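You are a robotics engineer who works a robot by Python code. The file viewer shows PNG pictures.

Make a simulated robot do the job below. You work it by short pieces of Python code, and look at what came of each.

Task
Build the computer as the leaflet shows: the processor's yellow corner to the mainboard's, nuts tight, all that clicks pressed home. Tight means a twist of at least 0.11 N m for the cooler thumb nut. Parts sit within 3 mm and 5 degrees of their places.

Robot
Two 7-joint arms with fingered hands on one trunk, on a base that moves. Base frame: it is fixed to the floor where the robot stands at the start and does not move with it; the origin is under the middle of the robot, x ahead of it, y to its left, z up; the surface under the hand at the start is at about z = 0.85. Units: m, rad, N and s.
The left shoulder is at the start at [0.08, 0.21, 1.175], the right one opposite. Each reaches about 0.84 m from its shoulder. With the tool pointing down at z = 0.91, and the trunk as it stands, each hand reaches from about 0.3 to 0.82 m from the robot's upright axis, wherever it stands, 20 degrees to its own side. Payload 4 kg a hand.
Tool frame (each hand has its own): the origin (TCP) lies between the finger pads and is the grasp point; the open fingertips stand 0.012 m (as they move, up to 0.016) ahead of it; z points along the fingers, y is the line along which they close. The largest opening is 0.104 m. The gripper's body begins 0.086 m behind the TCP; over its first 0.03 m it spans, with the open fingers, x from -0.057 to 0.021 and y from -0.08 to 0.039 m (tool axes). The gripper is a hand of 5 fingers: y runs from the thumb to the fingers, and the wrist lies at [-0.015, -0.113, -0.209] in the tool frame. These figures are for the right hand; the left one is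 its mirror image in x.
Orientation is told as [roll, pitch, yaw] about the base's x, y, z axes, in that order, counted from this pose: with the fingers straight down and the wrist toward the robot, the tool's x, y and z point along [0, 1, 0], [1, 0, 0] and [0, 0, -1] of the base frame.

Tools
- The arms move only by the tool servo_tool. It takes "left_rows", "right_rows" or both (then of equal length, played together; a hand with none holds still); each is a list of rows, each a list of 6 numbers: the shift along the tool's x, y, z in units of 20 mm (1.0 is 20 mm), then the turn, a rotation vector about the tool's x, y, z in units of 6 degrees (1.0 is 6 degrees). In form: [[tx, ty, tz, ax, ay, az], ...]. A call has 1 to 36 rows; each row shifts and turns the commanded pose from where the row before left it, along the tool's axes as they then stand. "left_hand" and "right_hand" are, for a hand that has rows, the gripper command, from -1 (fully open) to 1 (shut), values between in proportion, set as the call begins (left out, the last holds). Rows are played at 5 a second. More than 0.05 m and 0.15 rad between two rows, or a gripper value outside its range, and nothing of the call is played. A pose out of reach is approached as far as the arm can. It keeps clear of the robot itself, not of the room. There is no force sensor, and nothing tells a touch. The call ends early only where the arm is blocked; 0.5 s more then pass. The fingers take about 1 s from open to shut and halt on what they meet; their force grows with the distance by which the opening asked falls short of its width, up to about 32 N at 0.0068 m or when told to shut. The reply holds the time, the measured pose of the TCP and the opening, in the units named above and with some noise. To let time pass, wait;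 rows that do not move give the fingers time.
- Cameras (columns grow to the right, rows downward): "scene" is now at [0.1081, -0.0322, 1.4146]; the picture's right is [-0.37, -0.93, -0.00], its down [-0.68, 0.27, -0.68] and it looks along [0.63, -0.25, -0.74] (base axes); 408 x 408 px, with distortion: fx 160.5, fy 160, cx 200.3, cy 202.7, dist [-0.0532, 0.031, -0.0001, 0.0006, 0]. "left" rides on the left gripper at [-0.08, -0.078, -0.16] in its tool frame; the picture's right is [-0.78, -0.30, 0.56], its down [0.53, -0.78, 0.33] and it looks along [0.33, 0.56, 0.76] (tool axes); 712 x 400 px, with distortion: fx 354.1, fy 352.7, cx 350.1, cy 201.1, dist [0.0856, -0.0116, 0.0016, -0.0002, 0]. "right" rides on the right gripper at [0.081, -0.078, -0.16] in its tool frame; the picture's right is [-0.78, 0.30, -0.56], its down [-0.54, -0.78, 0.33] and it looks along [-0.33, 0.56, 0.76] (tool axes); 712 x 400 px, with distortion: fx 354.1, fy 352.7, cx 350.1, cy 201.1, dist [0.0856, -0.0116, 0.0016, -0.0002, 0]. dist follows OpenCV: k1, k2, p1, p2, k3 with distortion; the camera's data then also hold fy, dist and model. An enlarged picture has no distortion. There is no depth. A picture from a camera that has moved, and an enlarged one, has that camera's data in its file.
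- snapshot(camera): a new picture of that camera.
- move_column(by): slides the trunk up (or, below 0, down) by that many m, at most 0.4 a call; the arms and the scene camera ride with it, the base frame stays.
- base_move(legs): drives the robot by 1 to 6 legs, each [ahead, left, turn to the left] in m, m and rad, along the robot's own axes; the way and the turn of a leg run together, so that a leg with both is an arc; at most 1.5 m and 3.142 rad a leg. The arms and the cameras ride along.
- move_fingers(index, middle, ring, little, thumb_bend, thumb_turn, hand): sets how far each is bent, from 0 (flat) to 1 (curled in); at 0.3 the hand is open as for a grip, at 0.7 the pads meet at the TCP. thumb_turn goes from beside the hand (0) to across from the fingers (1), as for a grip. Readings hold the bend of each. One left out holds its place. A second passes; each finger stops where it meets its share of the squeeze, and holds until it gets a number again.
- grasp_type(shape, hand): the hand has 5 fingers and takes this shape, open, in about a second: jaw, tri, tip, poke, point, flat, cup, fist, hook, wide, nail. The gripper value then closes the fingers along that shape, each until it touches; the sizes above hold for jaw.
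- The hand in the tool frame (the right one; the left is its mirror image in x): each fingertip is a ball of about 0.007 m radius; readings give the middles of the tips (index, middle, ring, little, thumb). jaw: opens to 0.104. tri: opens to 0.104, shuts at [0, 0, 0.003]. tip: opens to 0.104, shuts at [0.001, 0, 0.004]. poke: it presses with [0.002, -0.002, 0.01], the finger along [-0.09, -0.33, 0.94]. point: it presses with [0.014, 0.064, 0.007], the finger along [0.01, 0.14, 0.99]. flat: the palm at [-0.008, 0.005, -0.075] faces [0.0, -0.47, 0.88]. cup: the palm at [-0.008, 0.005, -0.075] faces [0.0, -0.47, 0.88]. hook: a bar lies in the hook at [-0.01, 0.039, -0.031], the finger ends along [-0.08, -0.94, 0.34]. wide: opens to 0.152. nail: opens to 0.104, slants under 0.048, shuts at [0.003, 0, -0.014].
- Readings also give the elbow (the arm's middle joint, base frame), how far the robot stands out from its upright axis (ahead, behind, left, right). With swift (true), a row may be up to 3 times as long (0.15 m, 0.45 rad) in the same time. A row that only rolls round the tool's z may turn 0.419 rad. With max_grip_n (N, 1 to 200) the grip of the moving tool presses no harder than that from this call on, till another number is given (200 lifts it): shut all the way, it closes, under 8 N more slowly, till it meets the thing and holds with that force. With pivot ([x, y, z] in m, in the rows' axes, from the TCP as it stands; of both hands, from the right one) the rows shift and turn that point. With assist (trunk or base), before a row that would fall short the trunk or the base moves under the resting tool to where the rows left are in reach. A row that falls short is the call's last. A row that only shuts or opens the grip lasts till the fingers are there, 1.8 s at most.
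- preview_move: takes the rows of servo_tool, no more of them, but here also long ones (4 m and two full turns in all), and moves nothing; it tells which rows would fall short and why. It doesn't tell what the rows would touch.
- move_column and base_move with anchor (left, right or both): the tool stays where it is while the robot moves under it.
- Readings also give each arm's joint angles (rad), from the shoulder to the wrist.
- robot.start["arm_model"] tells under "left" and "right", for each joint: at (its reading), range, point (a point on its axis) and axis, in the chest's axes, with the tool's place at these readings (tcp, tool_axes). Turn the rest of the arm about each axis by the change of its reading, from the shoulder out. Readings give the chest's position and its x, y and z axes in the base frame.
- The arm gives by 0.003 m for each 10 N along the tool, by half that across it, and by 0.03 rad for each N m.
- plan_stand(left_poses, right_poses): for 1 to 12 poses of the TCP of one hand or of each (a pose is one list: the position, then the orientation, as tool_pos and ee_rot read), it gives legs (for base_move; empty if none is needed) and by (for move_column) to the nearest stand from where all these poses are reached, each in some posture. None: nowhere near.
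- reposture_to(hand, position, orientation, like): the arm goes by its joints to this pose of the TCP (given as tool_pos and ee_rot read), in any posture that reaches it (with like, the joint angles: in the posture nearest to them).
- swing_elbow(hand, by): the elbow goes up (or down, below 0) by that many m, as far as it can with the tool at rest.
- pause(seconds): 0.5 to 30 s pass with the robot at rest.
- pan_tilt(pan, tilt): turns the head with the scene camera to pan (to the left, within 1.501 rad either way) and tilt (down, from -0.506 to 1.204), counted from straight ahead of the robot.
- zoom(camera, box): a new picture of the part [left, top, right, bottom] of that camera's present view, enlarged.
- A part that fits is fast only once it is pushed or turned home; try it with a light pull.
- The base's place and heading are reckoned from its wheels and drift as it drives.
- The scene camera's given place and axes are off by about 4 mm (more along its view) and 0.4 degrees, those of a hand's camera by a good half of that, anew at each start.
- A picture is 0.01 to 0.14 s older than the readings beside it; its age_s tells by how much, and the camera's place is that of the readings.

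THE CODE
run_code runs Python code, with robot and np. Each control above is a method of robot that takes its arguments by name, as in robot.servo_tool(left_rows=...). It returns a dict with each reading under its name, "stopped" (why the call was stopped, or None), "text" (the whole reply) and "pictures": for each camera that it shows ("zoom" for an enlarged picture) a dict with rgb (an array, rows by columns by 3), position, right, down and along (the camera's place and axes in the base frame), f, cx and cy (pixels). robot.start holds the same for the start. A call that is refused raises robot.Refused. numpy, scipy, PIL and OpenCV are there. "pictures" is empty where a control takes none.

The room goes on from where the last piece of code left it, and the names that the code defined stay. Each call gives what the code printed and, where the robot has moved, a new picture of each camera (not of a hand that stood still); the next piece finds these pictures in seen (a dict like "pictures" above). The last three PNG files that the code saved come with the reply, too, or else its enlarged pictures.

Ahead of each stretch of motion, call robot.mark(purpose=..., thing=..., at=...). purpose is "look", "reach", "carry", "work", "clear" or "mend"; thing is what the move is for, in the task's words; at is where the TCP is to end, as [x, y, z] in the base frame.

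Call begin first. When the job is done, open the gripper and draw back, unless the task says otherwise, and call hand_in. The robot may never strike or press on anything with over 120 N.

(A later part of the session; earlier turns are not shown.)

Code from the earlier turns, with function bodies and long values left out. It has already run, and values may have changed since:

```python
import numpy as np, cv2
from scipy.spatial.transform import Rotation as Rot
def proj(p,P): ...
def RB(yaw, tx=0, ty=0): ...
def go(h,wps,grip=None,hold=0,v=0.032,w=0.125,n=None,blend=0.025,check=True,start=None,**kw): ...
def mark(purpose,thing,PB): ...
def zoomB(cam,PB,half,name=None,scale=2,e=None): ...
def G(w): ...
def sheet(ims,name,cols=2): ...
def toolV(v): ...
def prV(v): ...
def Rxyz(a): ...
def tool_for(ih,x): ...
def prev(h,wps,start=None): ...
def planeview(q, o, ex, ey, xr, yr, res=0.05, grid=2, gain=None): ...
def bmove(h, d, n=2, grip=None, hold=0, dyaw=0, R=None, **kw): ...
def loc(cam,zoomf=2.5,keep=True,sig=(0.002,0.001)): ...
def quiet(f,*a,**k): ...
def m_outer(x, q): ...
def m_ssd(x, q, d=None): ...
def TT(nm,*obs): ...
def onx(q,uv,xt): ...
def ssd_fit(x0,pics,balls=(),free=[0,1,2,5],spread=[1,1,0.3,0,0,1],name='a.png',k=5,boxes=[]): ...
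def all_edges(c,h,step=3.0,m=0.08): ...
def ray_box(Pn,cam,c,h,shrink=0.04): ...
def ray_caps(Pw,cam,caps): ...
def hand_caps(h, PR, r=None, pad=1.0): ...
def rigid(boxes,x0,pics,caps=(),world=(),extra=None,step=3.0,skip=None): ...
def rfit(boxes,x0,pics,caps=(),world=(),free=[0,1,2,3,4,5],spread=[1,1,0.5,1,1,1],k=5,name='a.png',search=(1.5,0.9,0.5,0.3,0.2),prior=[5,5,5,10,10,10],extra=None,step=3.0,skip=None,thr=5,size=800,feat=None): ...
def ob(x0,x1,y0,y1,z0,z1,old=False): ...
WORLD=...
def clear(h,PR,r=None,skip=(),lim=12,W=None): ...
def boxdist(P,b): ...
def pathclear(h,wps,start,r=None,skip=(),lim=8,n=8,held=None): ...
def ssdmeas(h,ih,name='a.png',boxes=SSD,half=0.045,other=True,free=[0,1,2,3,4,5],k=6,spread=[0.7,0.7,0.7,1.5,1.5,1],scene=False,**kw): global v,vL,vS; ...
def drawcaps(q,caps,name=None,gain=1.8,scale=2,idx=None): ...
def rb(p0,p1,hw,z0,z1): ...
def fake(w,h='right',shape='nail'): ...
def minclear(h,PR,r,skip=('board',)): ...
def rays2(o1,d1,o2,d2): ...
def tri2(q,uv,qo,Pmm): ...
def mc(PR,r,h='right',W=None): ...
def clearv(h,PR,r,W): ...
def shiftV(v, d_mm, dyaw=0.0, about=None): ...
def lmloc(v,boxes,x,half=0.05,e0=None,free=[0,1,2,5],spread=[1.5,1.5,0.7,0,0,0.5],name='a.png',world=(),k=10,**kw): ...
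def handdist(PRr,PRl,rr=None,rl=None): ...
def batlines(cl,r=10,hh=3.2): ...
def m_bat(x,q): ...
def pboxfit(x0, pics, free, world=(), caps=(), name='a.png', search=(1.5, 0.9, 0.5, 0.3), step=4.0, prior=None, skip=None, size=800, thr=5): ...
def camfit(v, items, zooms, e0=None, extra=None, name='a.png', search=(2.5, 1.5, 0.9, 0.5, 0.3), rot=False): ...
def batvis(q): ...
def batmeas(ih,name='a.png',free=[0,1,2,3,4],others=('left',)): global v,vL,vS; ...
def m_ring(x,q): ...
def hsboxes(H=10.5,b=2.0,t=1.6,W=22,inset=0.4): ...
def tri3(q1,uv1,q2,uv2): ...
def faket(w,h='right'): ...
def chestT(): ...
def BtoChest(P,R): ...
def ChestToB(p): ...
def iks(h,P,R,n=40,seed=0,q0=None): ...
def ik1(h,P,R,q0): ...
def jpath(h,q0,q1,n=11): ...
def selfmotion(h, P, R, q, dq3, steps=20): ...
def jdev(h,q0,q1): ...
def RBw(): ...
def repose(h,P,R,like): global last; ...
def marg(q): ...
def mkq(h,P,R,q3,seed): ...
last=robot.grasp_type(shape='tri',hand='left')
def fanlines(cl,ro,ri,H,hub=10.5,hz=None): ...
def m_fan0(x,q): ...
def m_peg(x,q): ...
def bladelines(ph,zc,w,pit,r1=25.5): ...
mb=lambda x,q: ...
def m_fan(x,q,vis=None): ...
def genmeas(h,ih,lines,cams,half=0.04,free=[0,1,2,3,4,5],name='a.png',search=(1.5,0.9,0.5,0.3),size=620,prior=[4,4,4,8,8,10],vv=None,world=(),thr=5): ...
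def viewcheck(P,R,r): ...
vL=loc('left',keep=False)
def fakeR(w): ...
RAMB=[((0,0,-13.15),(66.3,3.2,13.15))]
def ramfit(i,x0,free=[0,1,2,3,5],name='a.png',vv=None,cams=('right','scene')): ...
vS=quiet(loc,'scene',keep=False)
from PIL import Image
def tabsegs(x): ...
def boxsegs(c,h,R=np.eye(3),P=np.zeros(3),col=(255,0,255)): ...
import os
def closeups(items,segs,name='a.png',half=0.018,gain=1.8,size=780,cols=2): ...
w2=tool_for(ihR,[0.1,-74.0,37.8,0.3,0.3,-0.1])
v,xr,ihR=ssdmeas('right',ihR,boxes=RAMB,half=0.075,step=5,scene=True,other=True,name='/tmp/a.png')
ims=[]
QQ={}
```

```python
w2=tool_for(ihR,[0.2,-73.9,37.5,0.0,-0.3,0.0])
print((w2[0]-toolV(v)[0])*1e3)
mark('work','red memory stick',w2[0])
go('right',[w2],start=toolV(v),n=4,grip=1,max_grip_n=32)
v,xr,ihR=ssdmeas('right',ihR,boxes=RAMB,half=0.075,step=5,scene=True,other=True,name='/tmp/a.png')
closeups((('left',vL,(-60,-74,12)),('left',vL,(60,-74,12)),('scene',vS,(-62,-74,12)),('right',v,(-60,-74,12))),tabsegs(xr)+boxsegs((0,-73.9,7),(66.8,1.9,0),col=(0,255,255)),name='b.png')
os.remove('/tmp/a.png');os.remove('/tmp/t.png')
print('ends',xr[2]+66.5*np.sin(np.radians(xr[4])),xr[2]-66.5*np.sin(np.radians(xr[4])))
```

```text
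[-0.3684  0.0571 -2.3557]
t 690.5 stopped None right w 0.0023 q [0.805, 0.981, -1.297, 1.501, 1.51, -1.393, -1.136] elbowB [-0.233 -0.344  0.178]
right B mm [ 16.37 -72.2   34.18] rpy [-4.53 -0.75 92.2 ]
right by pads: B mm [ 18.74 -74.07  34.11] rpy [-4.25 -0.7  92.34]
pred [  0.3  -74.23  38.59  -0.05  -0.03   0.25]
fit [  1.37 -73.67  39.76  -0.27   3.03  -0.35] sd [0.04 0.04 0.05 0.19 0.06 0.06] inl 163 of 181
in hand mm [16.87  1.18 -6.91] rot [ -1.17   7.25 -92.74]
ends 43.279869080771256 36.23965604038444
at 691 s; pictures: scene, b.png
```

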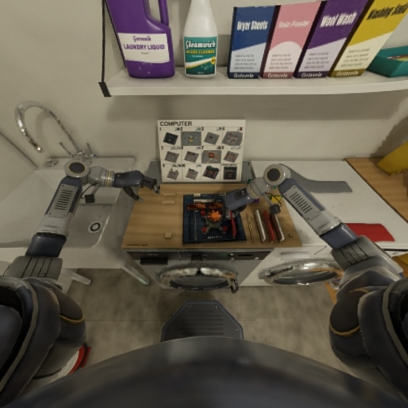

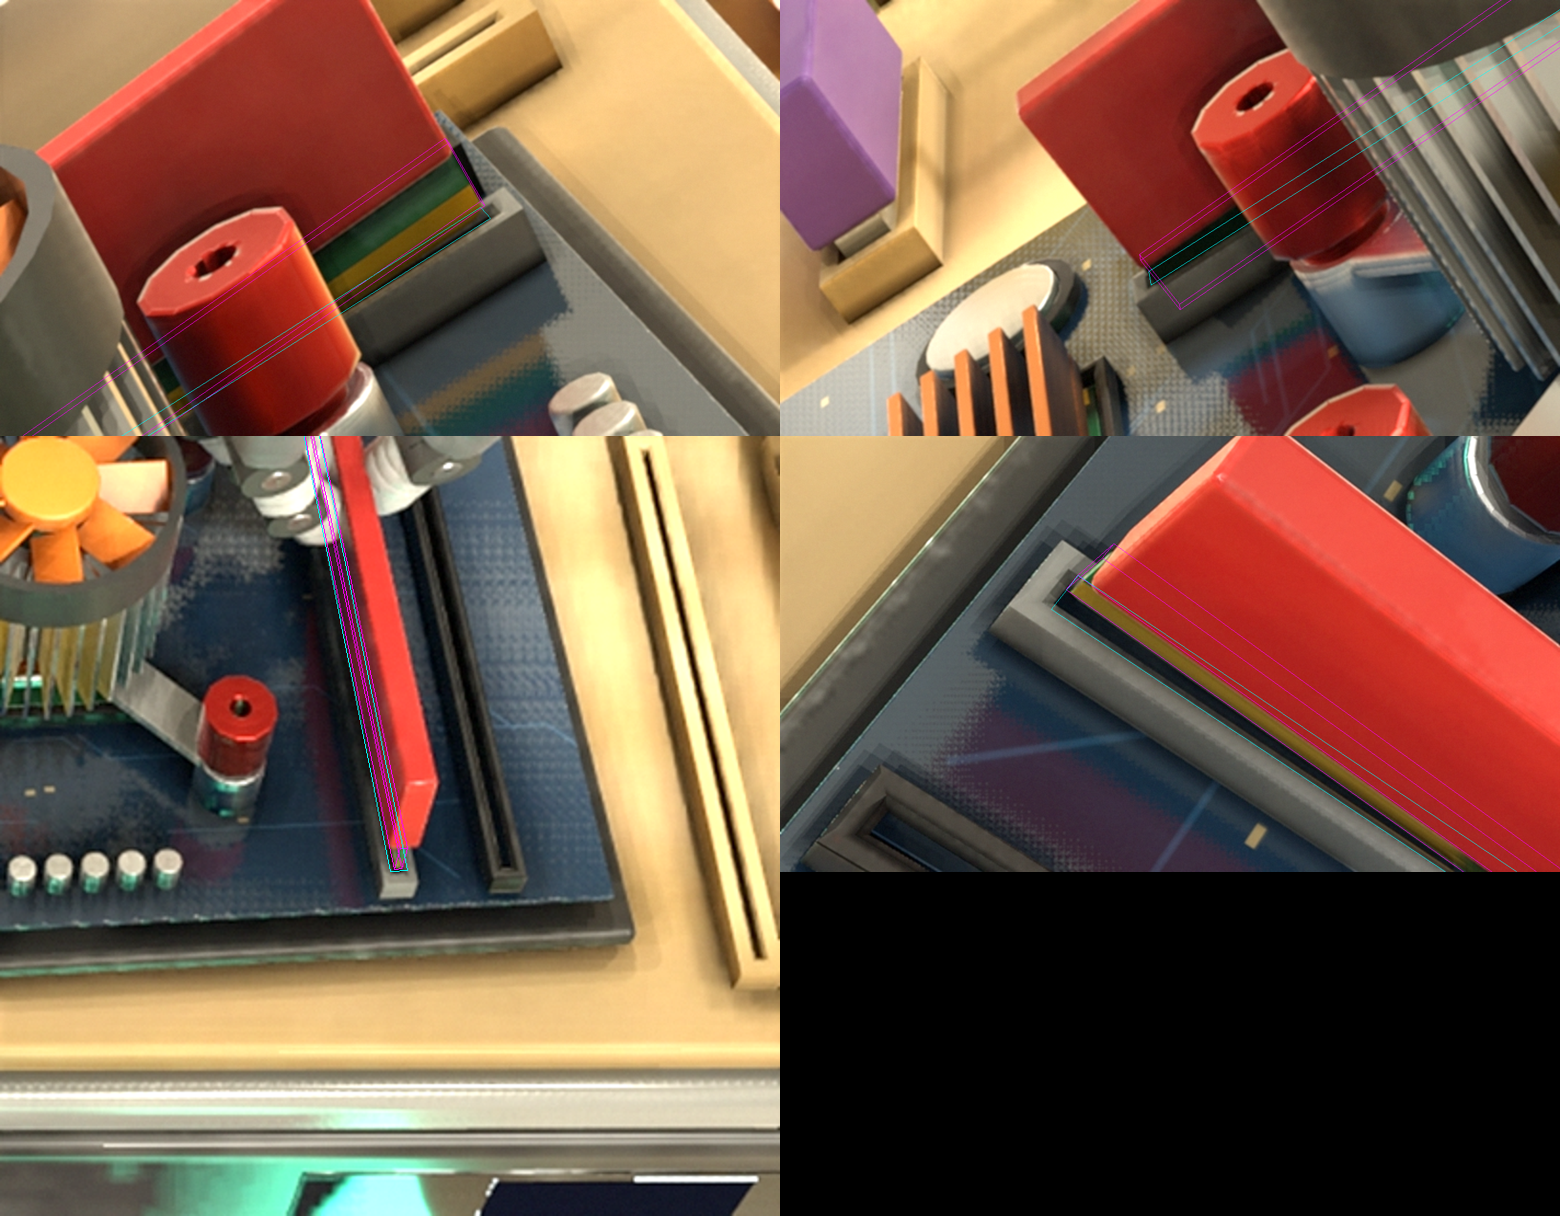

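```python
P,R=toolV(v)
for dz,dry in ((0,0),(-3,-1.5),(-5,-1.5),(-5,0),(-7,0),(-5,-3)):
    R2=Rot.from_euler('y',dry,degrees=True).as_matrix()@R
    print(dz,dry,clear('right',(P+np.array([0,0,dz])*1e-3,R2),last))
print(last['right_fingertips'], last['right_fingers'] if 'right_fingers' in last else [k for k in last])
```

```text
0 0 ['cooler:mid_prox 3.9', 'nut1-1:mid_mid 8.7']
-3 -1.5 ['cooler:mid_prox 3.4', 'rs-74:th_tip 11.8', 'nut1-1:mid_mid 7.2']
-5 -1.5 ['cooler:mid_prox 3.4', 'rs-74:th_tip 9.9', 'nut1-1:mid_mid 6.2']
-5 0 ['cooler:mid_prox 3.9', 'rs-74:th_tip 9.8', 'nut1-1:mid_mid 5.9']
-7 0 ['cooler:mid_prox 3.9', 'rs-74:th_tip 7.9', 'nut1-1:mid_mid 4.9']
-5 -3 ['cooler:mid_prox 2.9', 'rs-74:th_tip 9.9', 'nut1-1:mid_mid 6.5']
[[0.0067, 0.0081, 0.0033], [-0.0092, 0.0084, 0.0033], [-0.0254, -0.0038, -0.0651], [-0.037, -0.0048, -0.0712], [0.0006, -0.0071, 0.0039]] ['stopped', 'text', 't', 'left_tool_pos', 'left_ee_rot', 'left_gripper_width', 'left_shape', 'left_bend', 'left_fingertips', 'left_joint angles', 'left_elbow', 'right_tool_pos', 'right_ee_rot', 'right_gripper_width', 'right_shape', 'right_bend', 'right_fingertips', 'right_joint angles', 'right_elbow', "right joints allow a turn about the tool's z of", 'trunk travel left (down, up)', 'robot x, y, heading', 'stands out', 'chest position', 'chest axes', 'head pan, tilt', 'pictures']
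at 691 s; pictures: none, as the robot has not moved
```

```python
P,R=toolV(v)
R2=Rot.from_euler('y',-1.0,degrees=True).as_matrix()@R
P2=P+np.array([-0.3,-0.2,-6])*1e-3
mark('work','red memory stick',P2)
go('right',[(P2,R2)],start=toolV(v),n=4)
def ramlook(y0,name='b.png',side=True):
    global v,xr,ihR
    v,xr,ihR=ssdmeas('right',ihR,boxes=RAMB,half=0.075,step=5,scene=True,other=True,name='/tmp/a.png',spread=[0.7,0.7,1.5,1.5,2,1],k=8)
    closeups((('left',vL,(-60,y0,12)),('left',vL,(60,y0,12)),('scene',vS,(-62,y0,12)),('right',v,(-60,y0,12))),tabsegs(xr)+boxsegs((0,y0,7),(66.8,1.9,0),col=(0,255,255)),name=name)
    os.remove('/tmp/a.png');os.remove('/tmp/t.png')
    print('ends',xr[2]+66.5*np.sin(np.radians(xr[4])),xr[2]-66.5*np.sin(np.radians(xr[4])))
ramlook(-73.9)
```

```text
t 691.6 stopped None right w 0.0021 q [0.812, 0.972, -1.3, 1.508, 1.496, -1.379, -1.141] elbowB [-0.233 -0.346  0.177]
right B mm [ 16.24 -72.25  33.41] rpy [-5.47 -0.81 92.11]
right by pads: B mm [ 18.78 -74.02  32.7 ] rpy [-5.48 -0.81 92.07]
pred [  1.3  -73.55  37.99  -0.1    1.82  -0.62]
fit [  1.49 -73.53  38.84  -0.39   3.11  -0.33] sd [0.04 0.04 0.06 0.19 0.08 0.07] inl 171 of 182
in hand mm [16.6   1.2  -7.74] rot [ -1.43   8.55 -92.47]
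ends 42.44471754546709 35.23362937449371
at 692 s; pictures: scene, b.png
```

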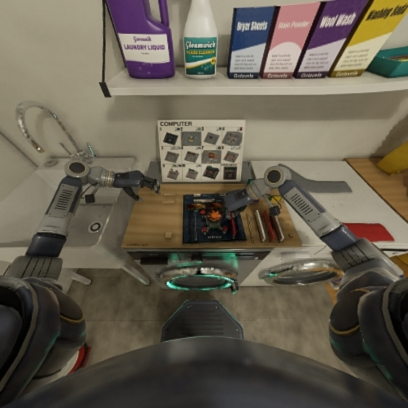

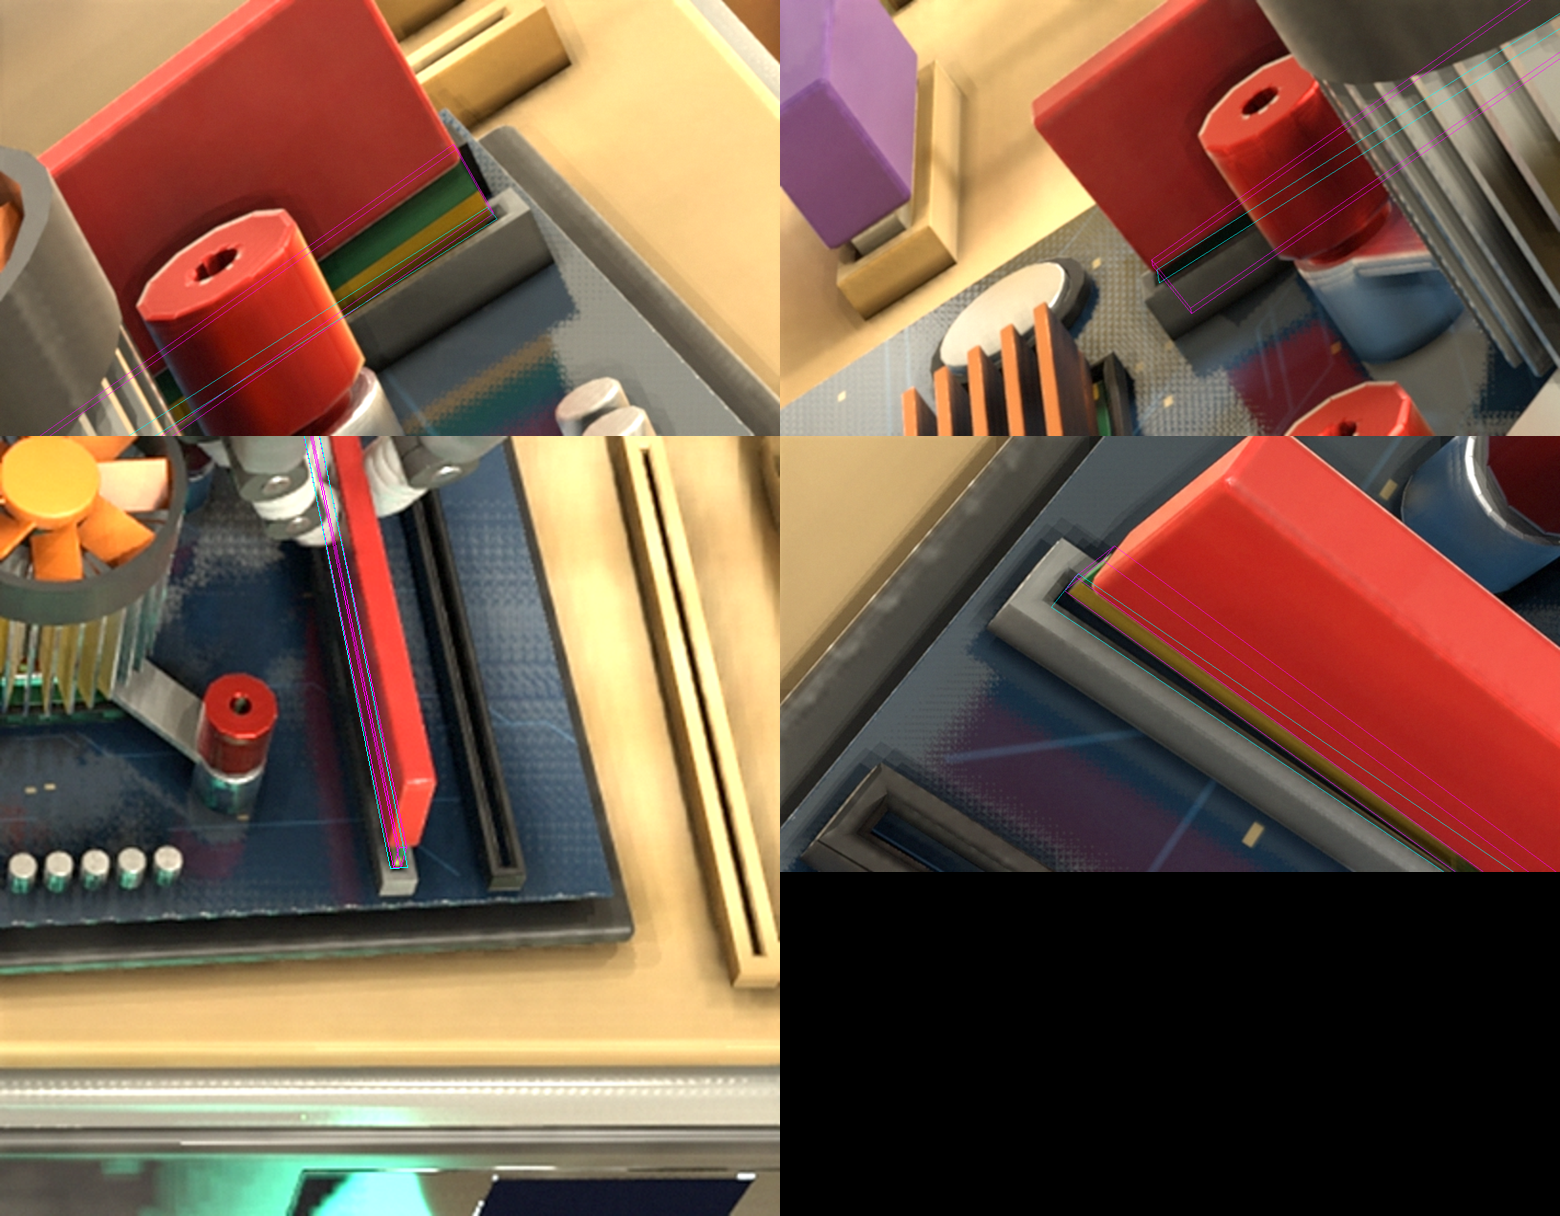

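```python
def crops(items,name='a.png',hw=0.009,gain=2.0,size=750,cols=2):
    ims=[]
    for cam,vv,P in items:
        P=np.array(P,float)*1e-3
        q=zoomB(cam,P,hw*0.9,None,2,e=vv['e'])
        uv=np.array(proj(q,P[None])).reshape(-1)[:2]
        a=np.clip(q['rgb'].astype(float)*gain,0,255).astype(np.uint8); im=Image.fromarray(a)
        r=q['f']*hw/np.linalg.norm(np.array(q['position'])-P)
        ims.append(im.crop((int(uv[0]-r),int(uv[1]-r),int(uv[0]+r),int(uv[1]+r))).resize((size,size),Image.BICUBIC))
    sheet(ims,name,cols)
crops((('left',vL,(-66,-73.9,8)),('right',v,(-66,-73.9,8)),('scene',vS,(-66,-73.9,8)),('left',vL,(66,-73.9,8))))
```

```text
at 692 s; pictures: a.png
```

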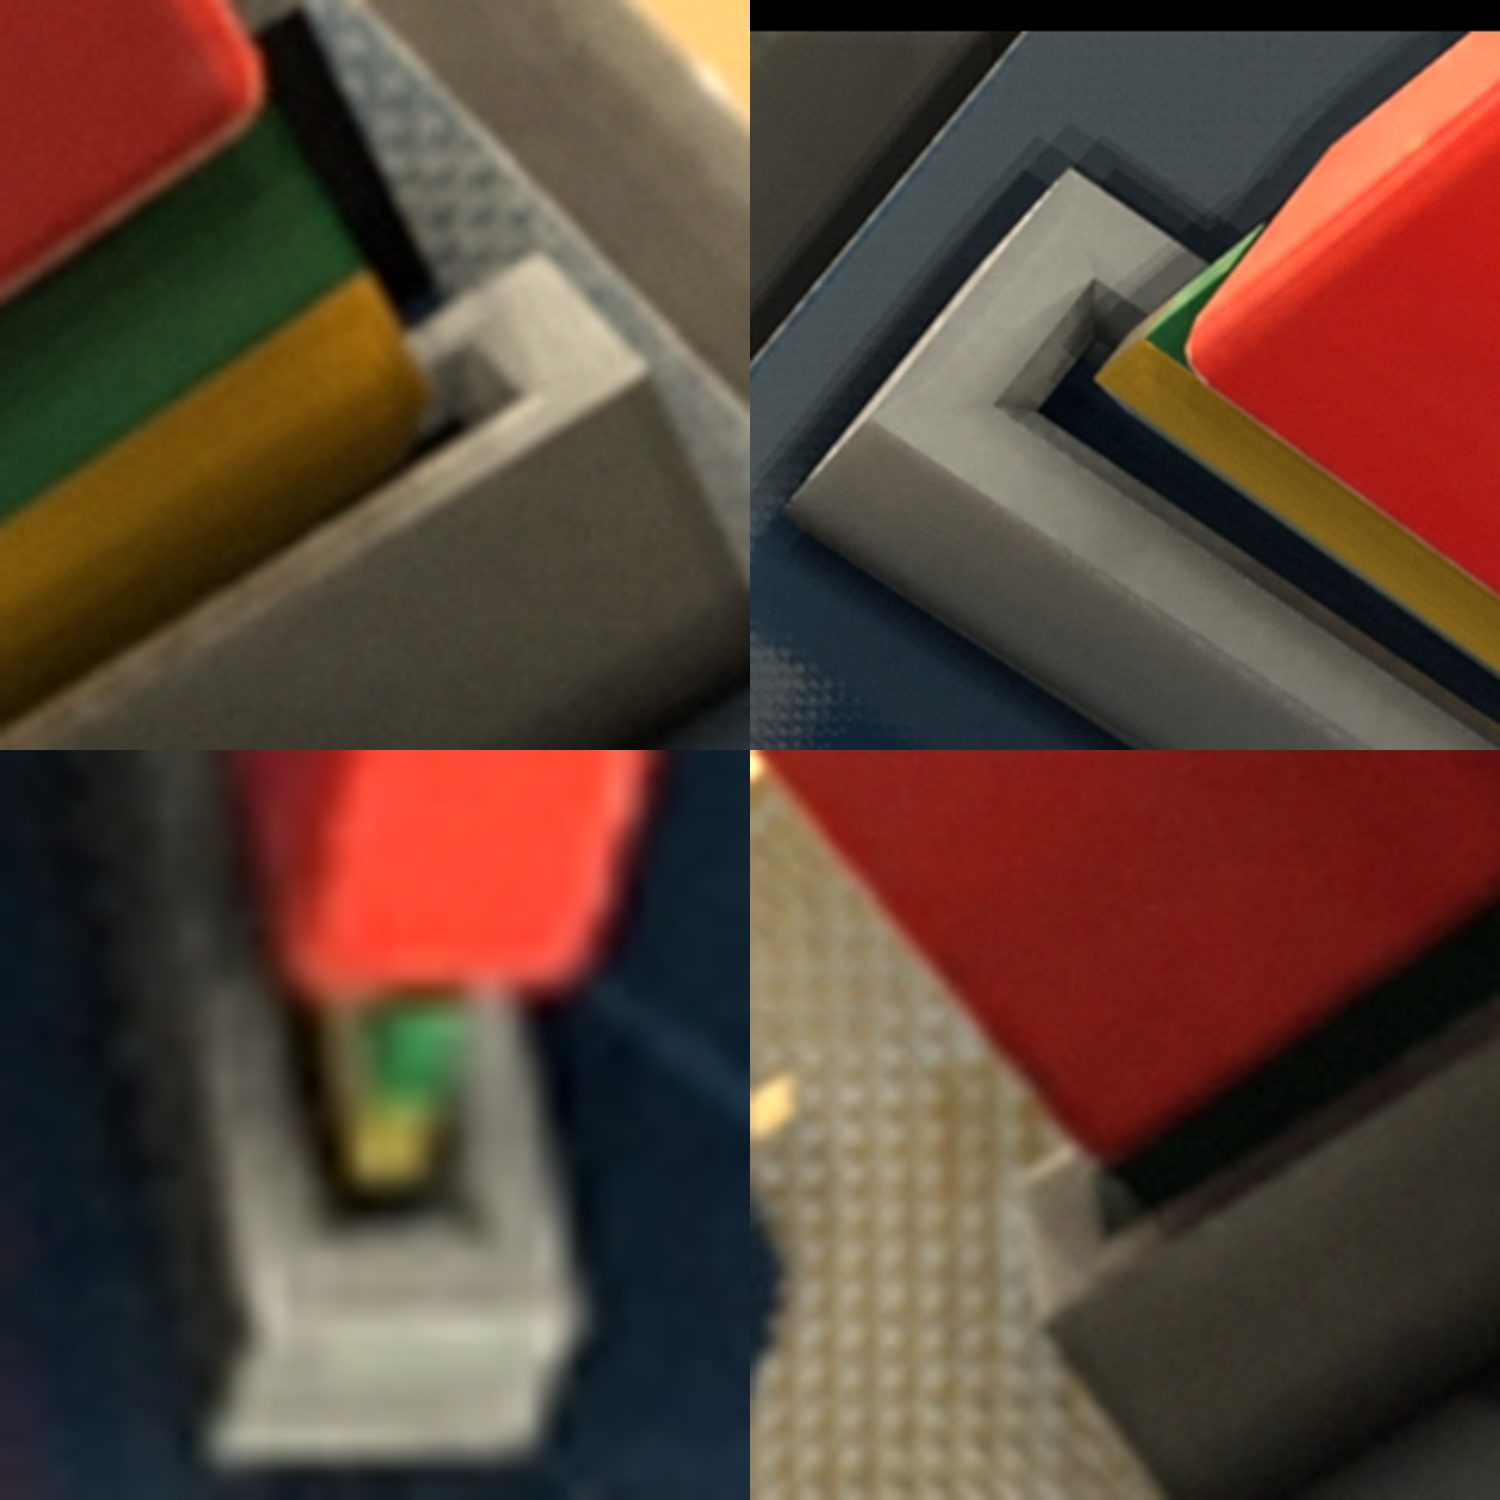

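```python
P,R=toolV(v)
P2=P+np.array([-0.5,0,-6])*1e-3
mark('work','red memory stick',P2)
go('right',[(P2,R)],start=toolV(v),n=4)
ramlook(-73.9)
```

```text
t 692.5 stopped None right w 0.0021 q [0.817, 0.962, -1.306, 1.511, 1.487, -1.374, -1.147] elbowB [-0.237 -0.344  0.172]
right B mm [ 15.38 -72.9   29.6 ] rpy [-5.75 -0.82 91.94]
right by pads: B mm [ 17.61 -73.69  29.91] rpy [-5.62 -0.89 92.02]
pred [  0.3  -73.2   36.    -0.3    2.96  -0.38]
fit [ -0.3  -72.95  35.5   -1.65   0.25  -0.28] sd [0.05 0.04 0.05 0.16 0.07 0.07] inl 170 of 182
in hand mm [17.24  1.46 -7.29] rot [ -2.76   5.84 -92.32]
ends 35.794061837194306 35.20231874637827
at 693 s; pictures: scene, b.png
```

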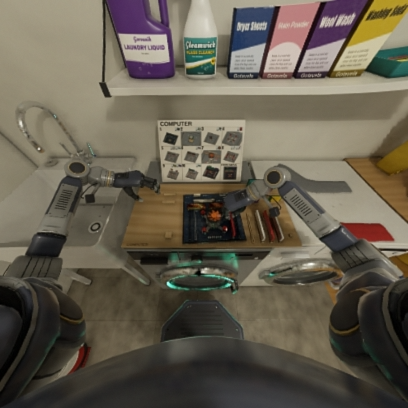

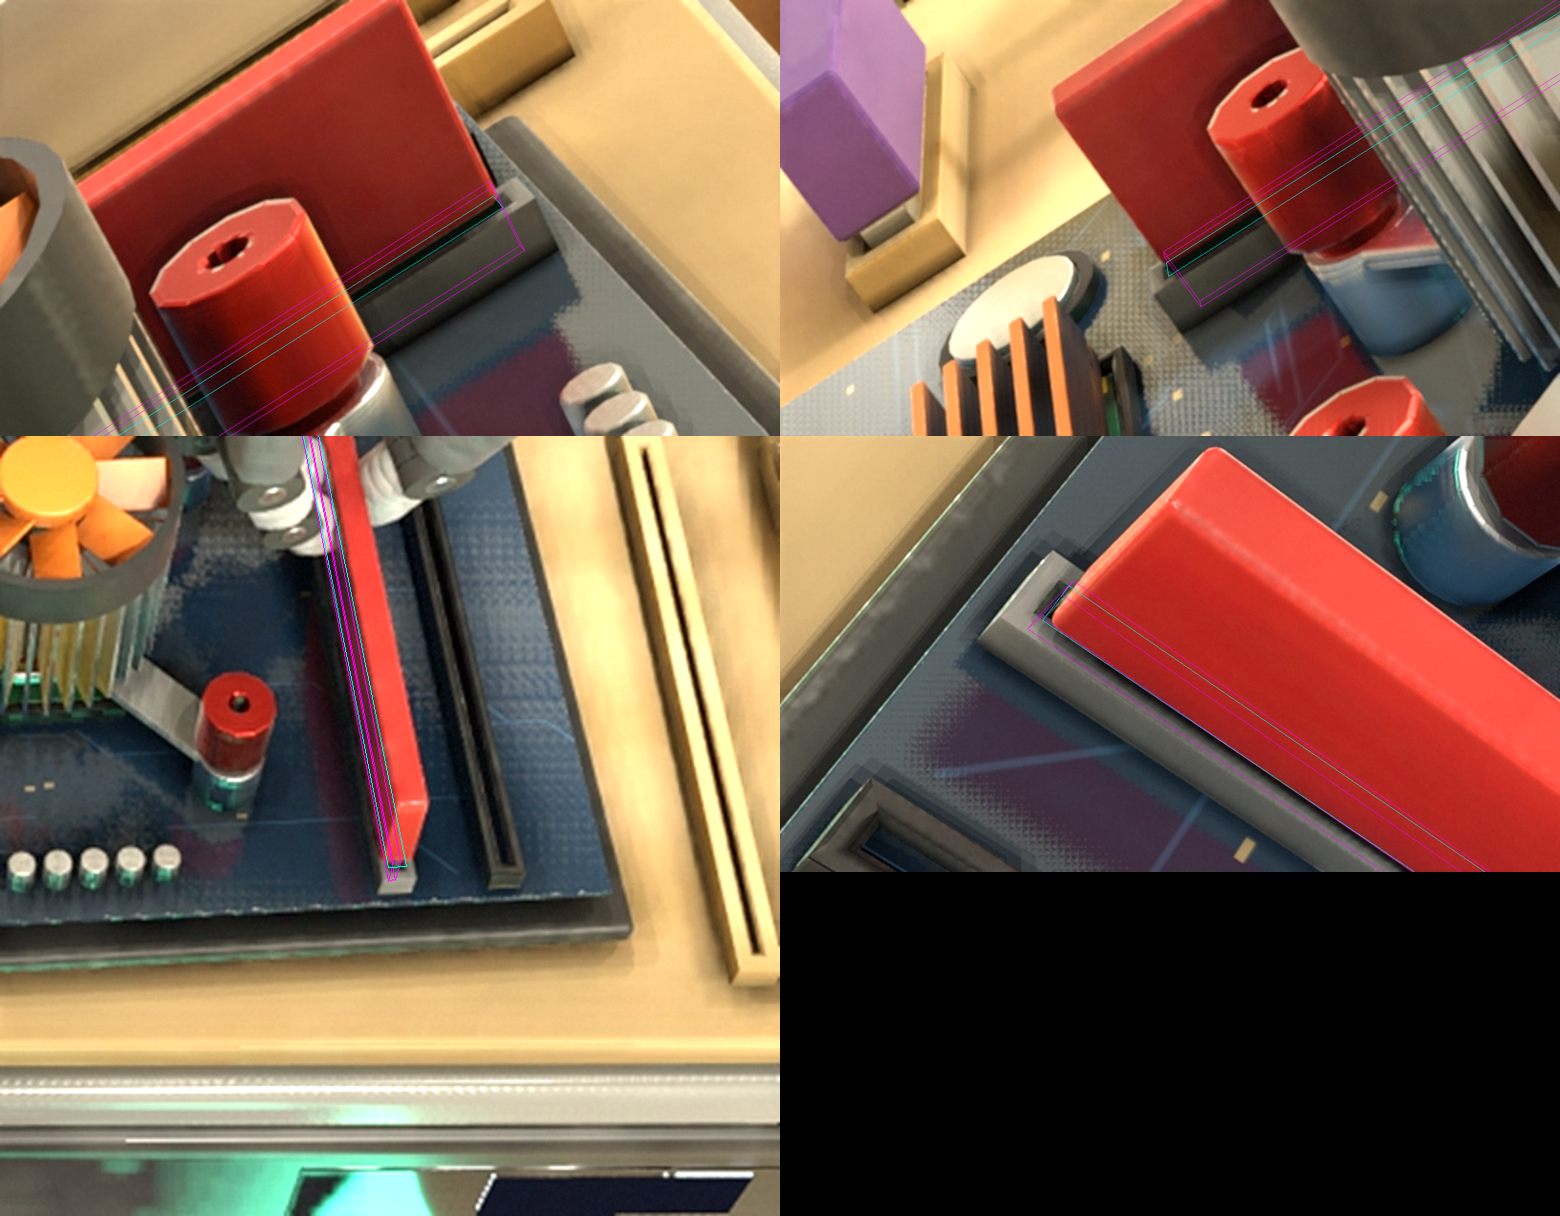

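```python
P,R=toolV(v)
P2=P+np.array([0.3,-0.6,17.5])*1e-3
mark('work','red memory stick',P+np.array([0,0,0.002]))
go('right',[(P2,R)],start=toolV(v),n=4)
ramlook(-73.9)
```

```text
t 693.5 stopped None right w 0.001 q [0.819, 0.981, -1.312, 1.52, 1.501, -1.382, -1.131] elbowB [-0.234 -0.347  0.177]
right B mm [ 15.05 -71.99  31.56] rpy [-5.02 -0.3  92.21]
right by pads: B mm [ 17.69 -74.62  31.59] rpy [-5.06 -0.5  92.17]
pred [ -0.17 -73.89  37.35  -2.06   0.8   -0.13]
fit [ -0.42 -73.67  35.5   -0.44   0.14  -0.19] sd [0.05 0.05 0.04 0.14 0.06 0.07] inl 158 of 178
in hand mm [17.64  1.67 -5.47] rot [ -1.14   5.17 -92.38]
ends 35.66109774934603 35.341255913899076
at 694 s; pictures: scene, b.png
```

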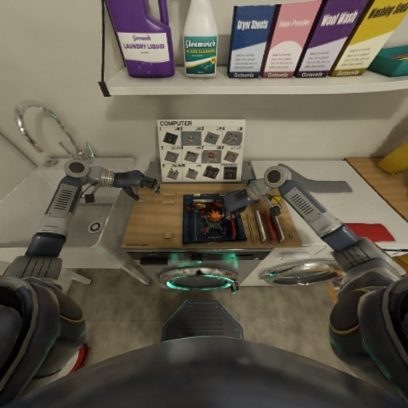

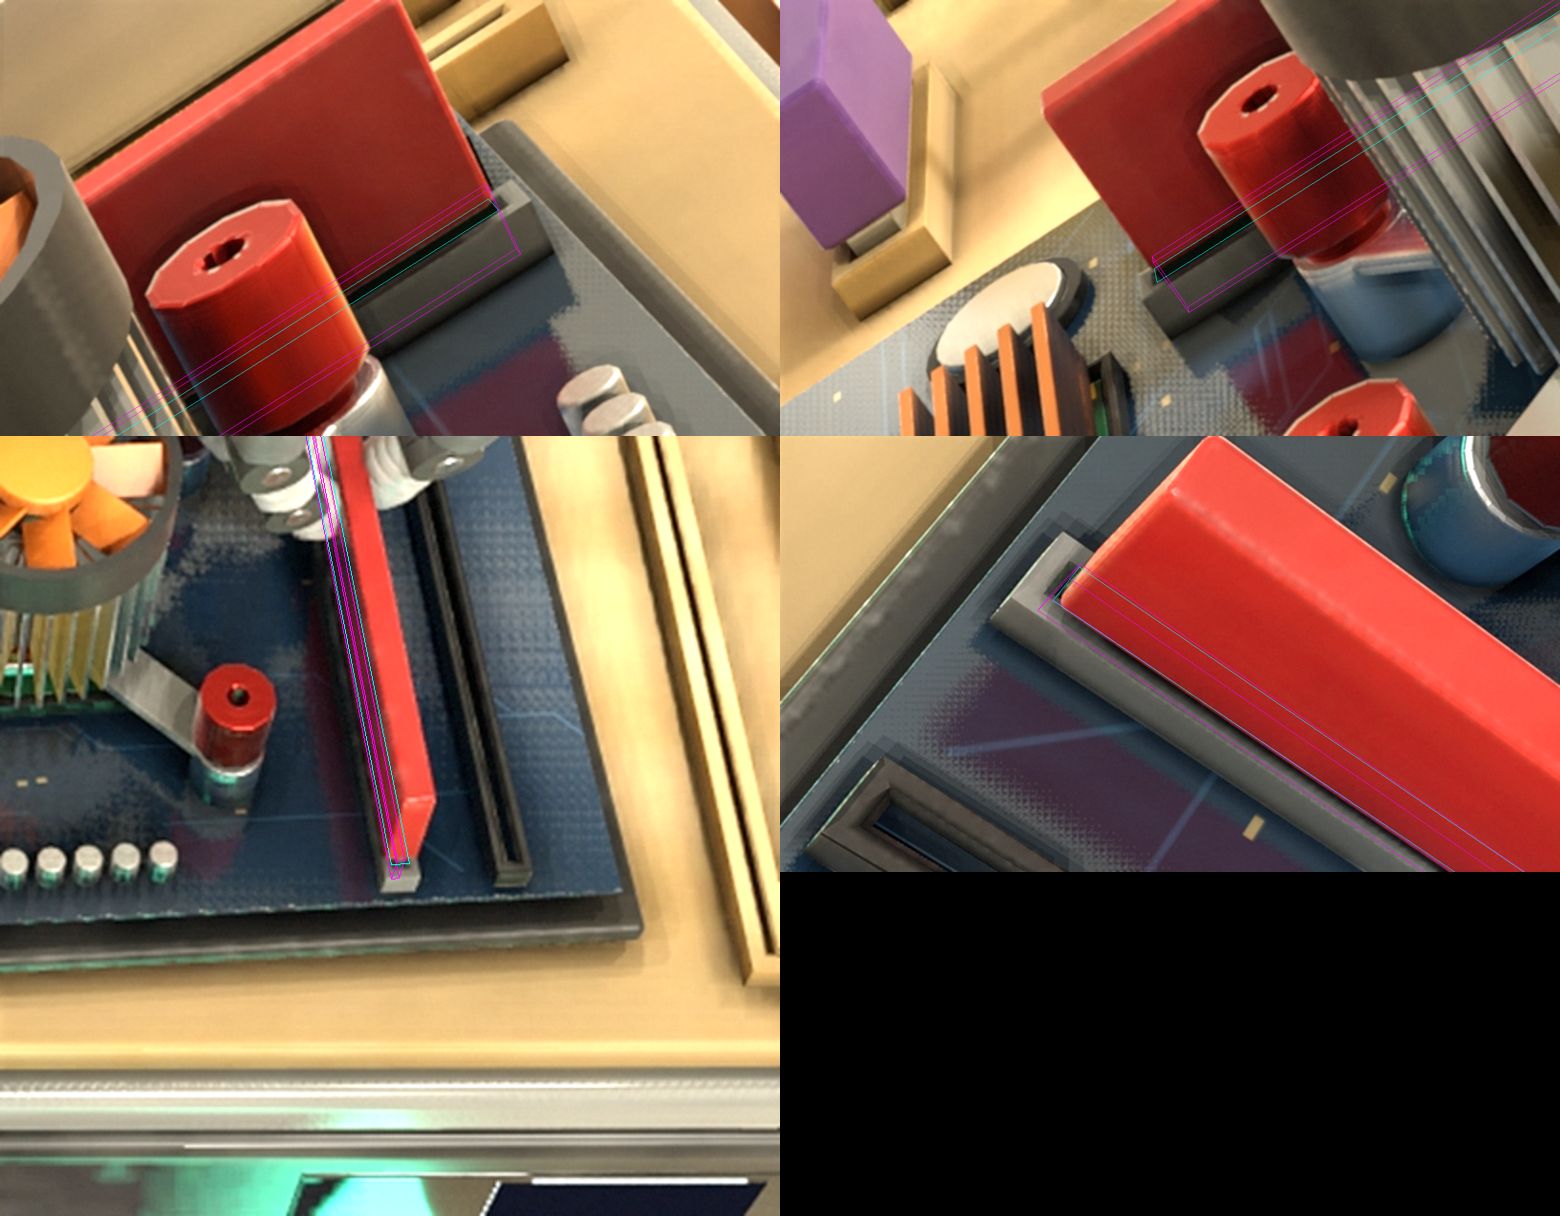

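```python
mark('work','red memory stick',toolV(v)[0]+np.array([0,0,0.001]))
bmove('right',[0,0,2.0],n=1)
v,xr,ihR=ssdmeas('right',ihR,boxes=RAMB,half=0.075,step=5,scene=True,other=True,name='/tmp/a.png'); os.remove('/tmp/a.png')
def nextram(i,x0):
    return ramfit(i,x0)
```

```text
t 694.1 stopped None right w 0.0 q [0.82, 0.981, -1.311, 1.522, 1.499, -1.384, -1.129] elbowB [-0.236 -0.346  0.176]
right B mm [ 15.   -72.51  31.89] rpy [-4.96 -0.25 92.22]
right by pads: B mm [ 17.69 -75.2   32.24] rpy [-4.93 -0.38 92.2 ]
pred [ -0.41 -74.25  36.18  -0.56   0.27  -0.17]
fit [ -0.4  -74.15  35.53   0.55   0.08  -0.18] sd [0.05 0.04 0.04 0.14 0.06 0.06] inl 160 of 178
in hand mm [17.69  1.76 -4.82] rot [ -0.03   4.99 -92.39]
at 694 s; pictures: scene, 4909_zoom.png, 4910_zoom.png, 4912_zoom.png
```

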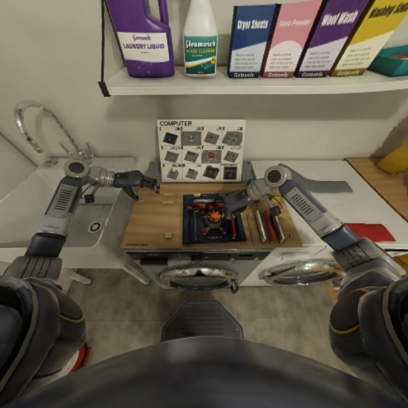

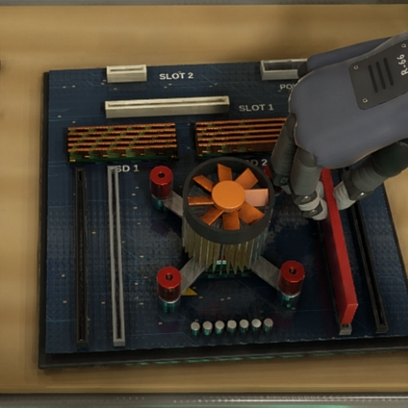

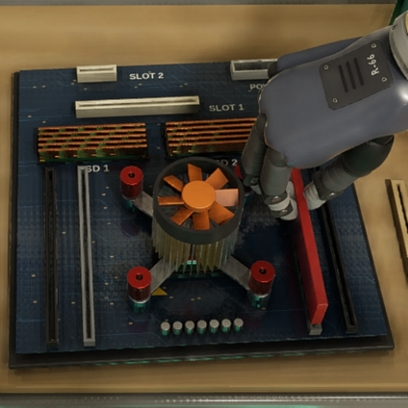

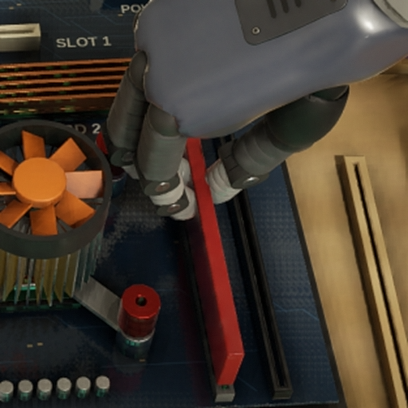

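```python
WORLD['seat-74']=[np.array([-0.4,-73.9,21.5]),np.array([66.4,3.2,14.0]),0.0]
rgrip=dict(last)
x2=ramfit(2,[-19.6,-191.8,20,0,0,-2.9])
Wn={'n':WORLD['seat-74']}
for dz in (-3.5,-2,-1,0,1):
    out=[]
    for nm,r in (('now',rgrip),('w6',faket(0.006)),('w10',faket(0.010)),('w14',faket(0.014))):
        out.append((nm,clear('right',(np.array([0,-97.9-1.4,35.5+dz])*1e-3,RB(90)),r,W=Wn,lim=20)))
    print(dz,out)
P,R=toolV(v)
for w in (0.008,0.012,0.016,0.02):
    print(w,clear('right',(P,R),faket(w)),clear('right',(P+[0,-0.002,0.003],R),faket(w)))
```

```text
fit [ -19.4  -191.59   20.47    0.31    0.     -2.9 ] sd [0.35 0.3  0.65 0.15 0.05] inl 103 of 189
-3.5 [('now', ['n:mid_tip -1.6']), ('w6', ['n:idx_tip -2.3']), ('w10', ['n:idx_tip -3.5']), ('w14', ['n:idx_tip -4.8'])]
-2 [('now', ['n:mid_tip -0.7']), ('w6', ['n:idx_tip -1.5']), ('w10', ['n:idx_tip -2.7']), ('w14', ['n:idx_tip -4.1'])]
-1 [('now', ['n:mid_tip -0.0']), ('w6', ['n:idx_tip -0.9']), ('w10', ['n:idx_tip -2.1']), ('w14', ['n:idx_tip -3.5'])]
0 [('now', ['n:mid_tip 0.6']), ('w6', ['n:idx_tip -0.3']), ('w10', ['n:idx_tip -1.6']), ('w14', ['n:idx_tip -3.0'])]
1 [('now', ['n:mid_tip 1.2']), ('w6', ['n:idx_tip 0.3']), ('w10', ['n:idx_tip -1.0']), ('w14', ['n:idx_tip -2.4'])]
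0.008 ['cooler:mid_prox 1.7', 'nut1-1:mid_mid 8.2', 'seat-74:idx_tip -0.5'] ['cooler:mid_prox 3.3', 'nut1-1:mid_tip 10.8', 'seat-74:idx_tip -2.5']
0.012 ['cooler:mid_prox 0.4', 'nut1-1:mid_tip 7.3', 'seat-74:idx_tip 1.5'] ['cooler:mid_prox 2.0', 'nut1-1:mid_tip 9.8', 'seat-74:idx_tip -0.5']
0.016 ['cooler:mid_prox -0.8', 'nut1-1:mid_tip 6.4', 'seat-74:idx_tip 3.5'] ['cooler:mid_prox 0.8', 'nut1-1:mid_tip 8.7', 'seat-74:idx_tip 1.5']
0.02 ['cooler:mid_prox -2.0', 'nut1-1:mid_tip 5.4', 'seat-74:idx_tip 5.5'] ['cooler:mid_prox -0.4', 'nut1-1:mid_tip 7.6', 'seat-74:idx_tip 3.5']
at 694 s; pictures: a.png
```

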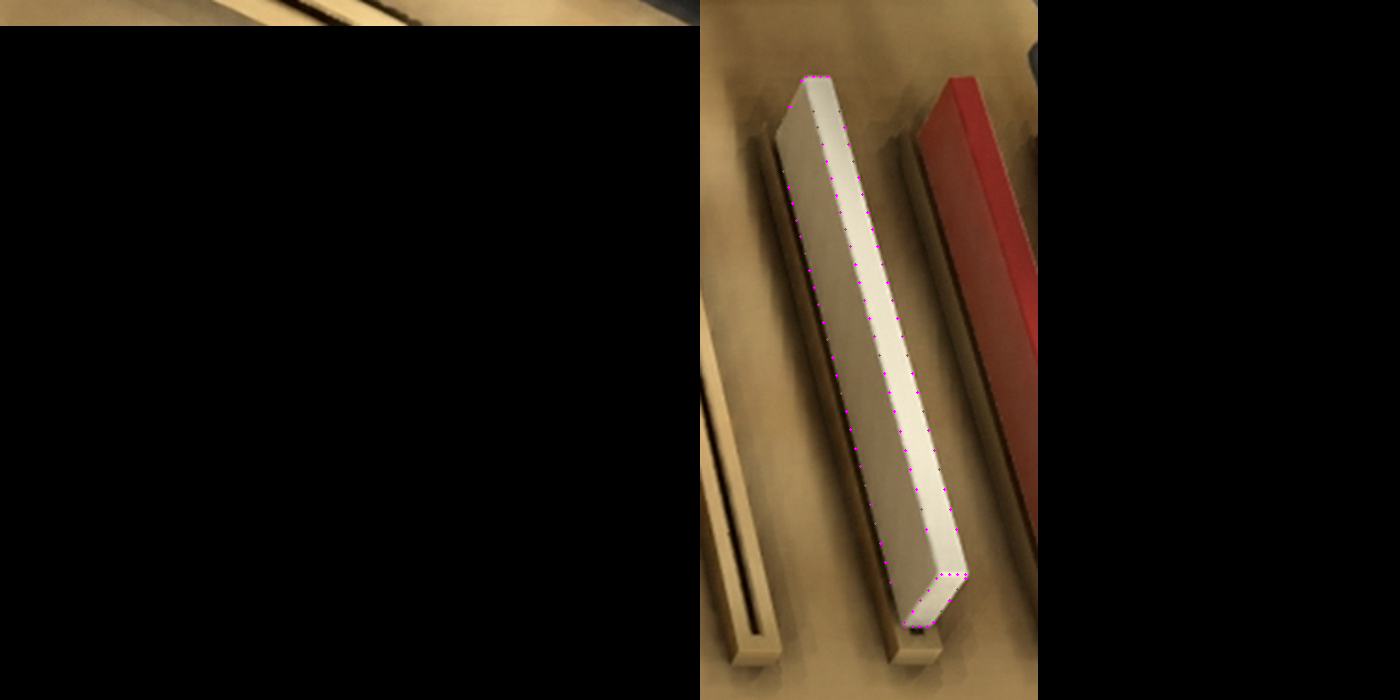

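```python
P,R=toolV(v)
Pu=P+np.array([-0.5,-2.5,24])*1e-3
mark('clear','red memory stick',Pu)
go('right',[(P+np.array([0,-0.6,0])*1e-3,R),(Pu,R)],start=toolV(v),grip=G(0.011),n=4,blend=0.001)
v=quiet(loc,'right'); prV(v)
def ramgrasp(x,dz=-1.0,dx=0.0,yaw=90):
    Rg=RB(yaw+x[5]); return np.array(x[:3])*1e-3+Rg@np.array([0,-1.3e-3,0])+Rxyz([0,0,x[5]])@np.array([dx*1e-3,0,dz*1e-3]),Rg
xg=np.array([-19.5,-191.7,20.2,0,0,-2.9]); Pg,Rg=ramgrasp(xg)
wps=[(np.array([0,-125,62])*1e-3,Rg),(Pg+[0,0,0.030],Rg),(Pg,Rg)]
pathclear('right',wps,toolV(v),r=faket(0.02),skip=('ram2',)); prev('right',wps,toolV(v)); print(Pg)
```

```text
t 695.4 stopped None right w 0.0114 q [0.813, 1.025, -1.269, 1.55, 1.531, -1.426, -1.087] elbowB [-0.231 -0.352  0.188]
right B mm [ 12.86 -75.81  59.39] rpy [-5.1  -0.3  92.25]
right by pads: B mm [ 16.81 -77.75  59.38] rpy [-5.11 -0.44 92.19]
    (0.9, 'ram3:th_tip', [-20.0, -193.0, 19.0])
[-0.0196 -0.193   0.0192]
at 695 s; pictures: scene, right, 4925_zoom.png, 4926_zoom.png, 4927_zoom.png
```

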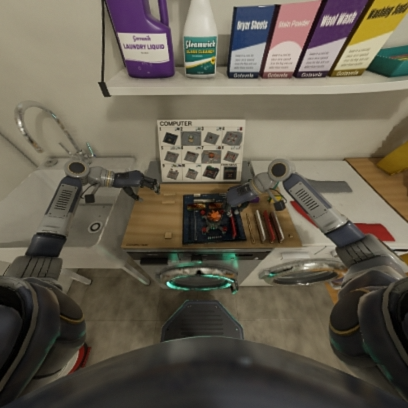

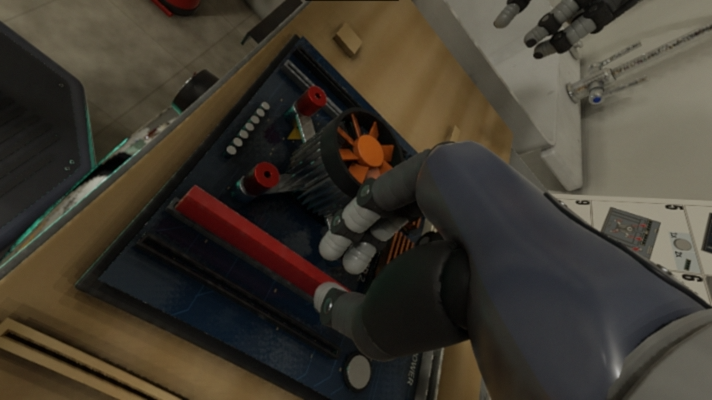

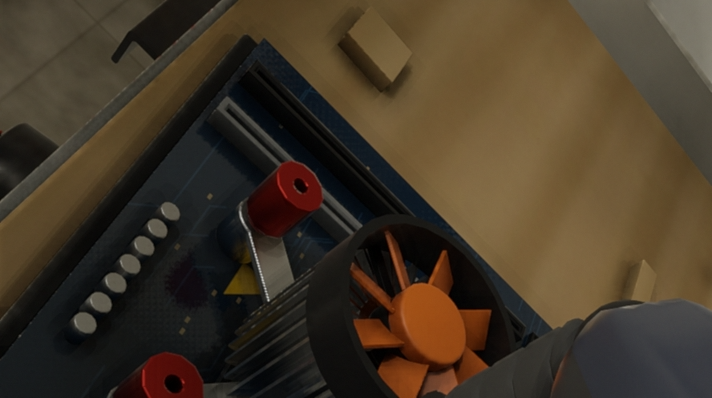

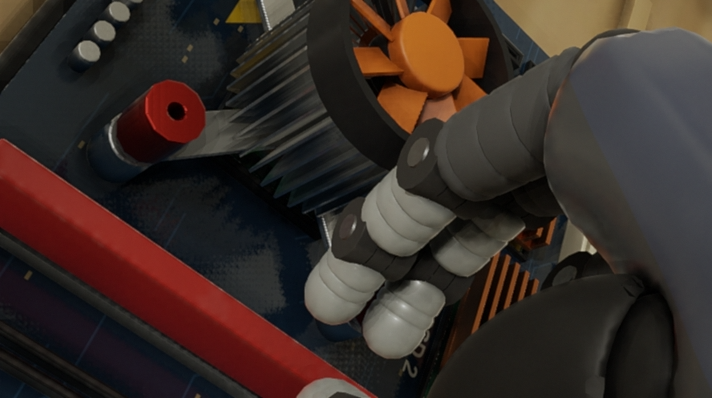

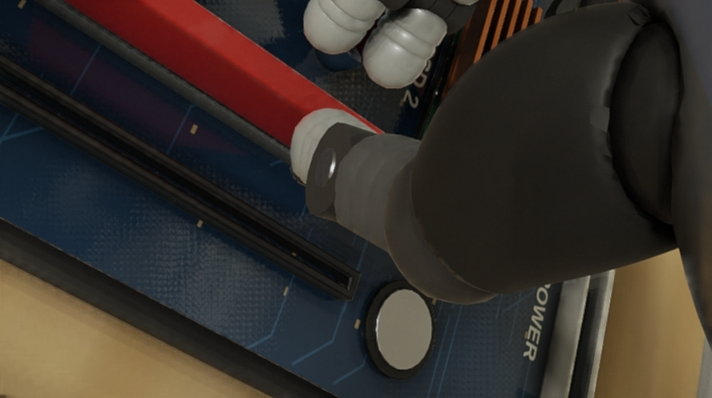

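```python
mark('reach','white memory stick',Pg)
go('right',wps,start=toolV(v),grip=G(0.016))
v=quiet(loc,'right'); prV(v); vS=quiet(loc,'scene',keep=False)
x2=ramfit(2,[-19.5,-191.7,20.2,0,0,-2.9],name='a.png')
print((ramgrasp(x2)[0]-toolV(v)[0])*1e3)
```

```text
t 697.2 stopped None right w 0.0177 q [1.126, 0.963, -1.325, 1.496, 1.564, -1.552, -1.293] elbowB [-0.299 -0.378  0.175]
right B mm [ -22.73 -192.79   19.78] rpy [-0.25 -0.08 87.15]
right by pads: B mm [ -21.14 -194.24   19.79] rpy [-0.26 -0.18 87.16]
fit [ -19.31 -192.04   19.96    0.26    0.     -2.92] sd [0.05 0.05 0.07 0.14 0.08] inl 115 of 118
[ 1.7631  0.9037 -0.832 ]
at 697 s; pictures: scene, right, a.png
```

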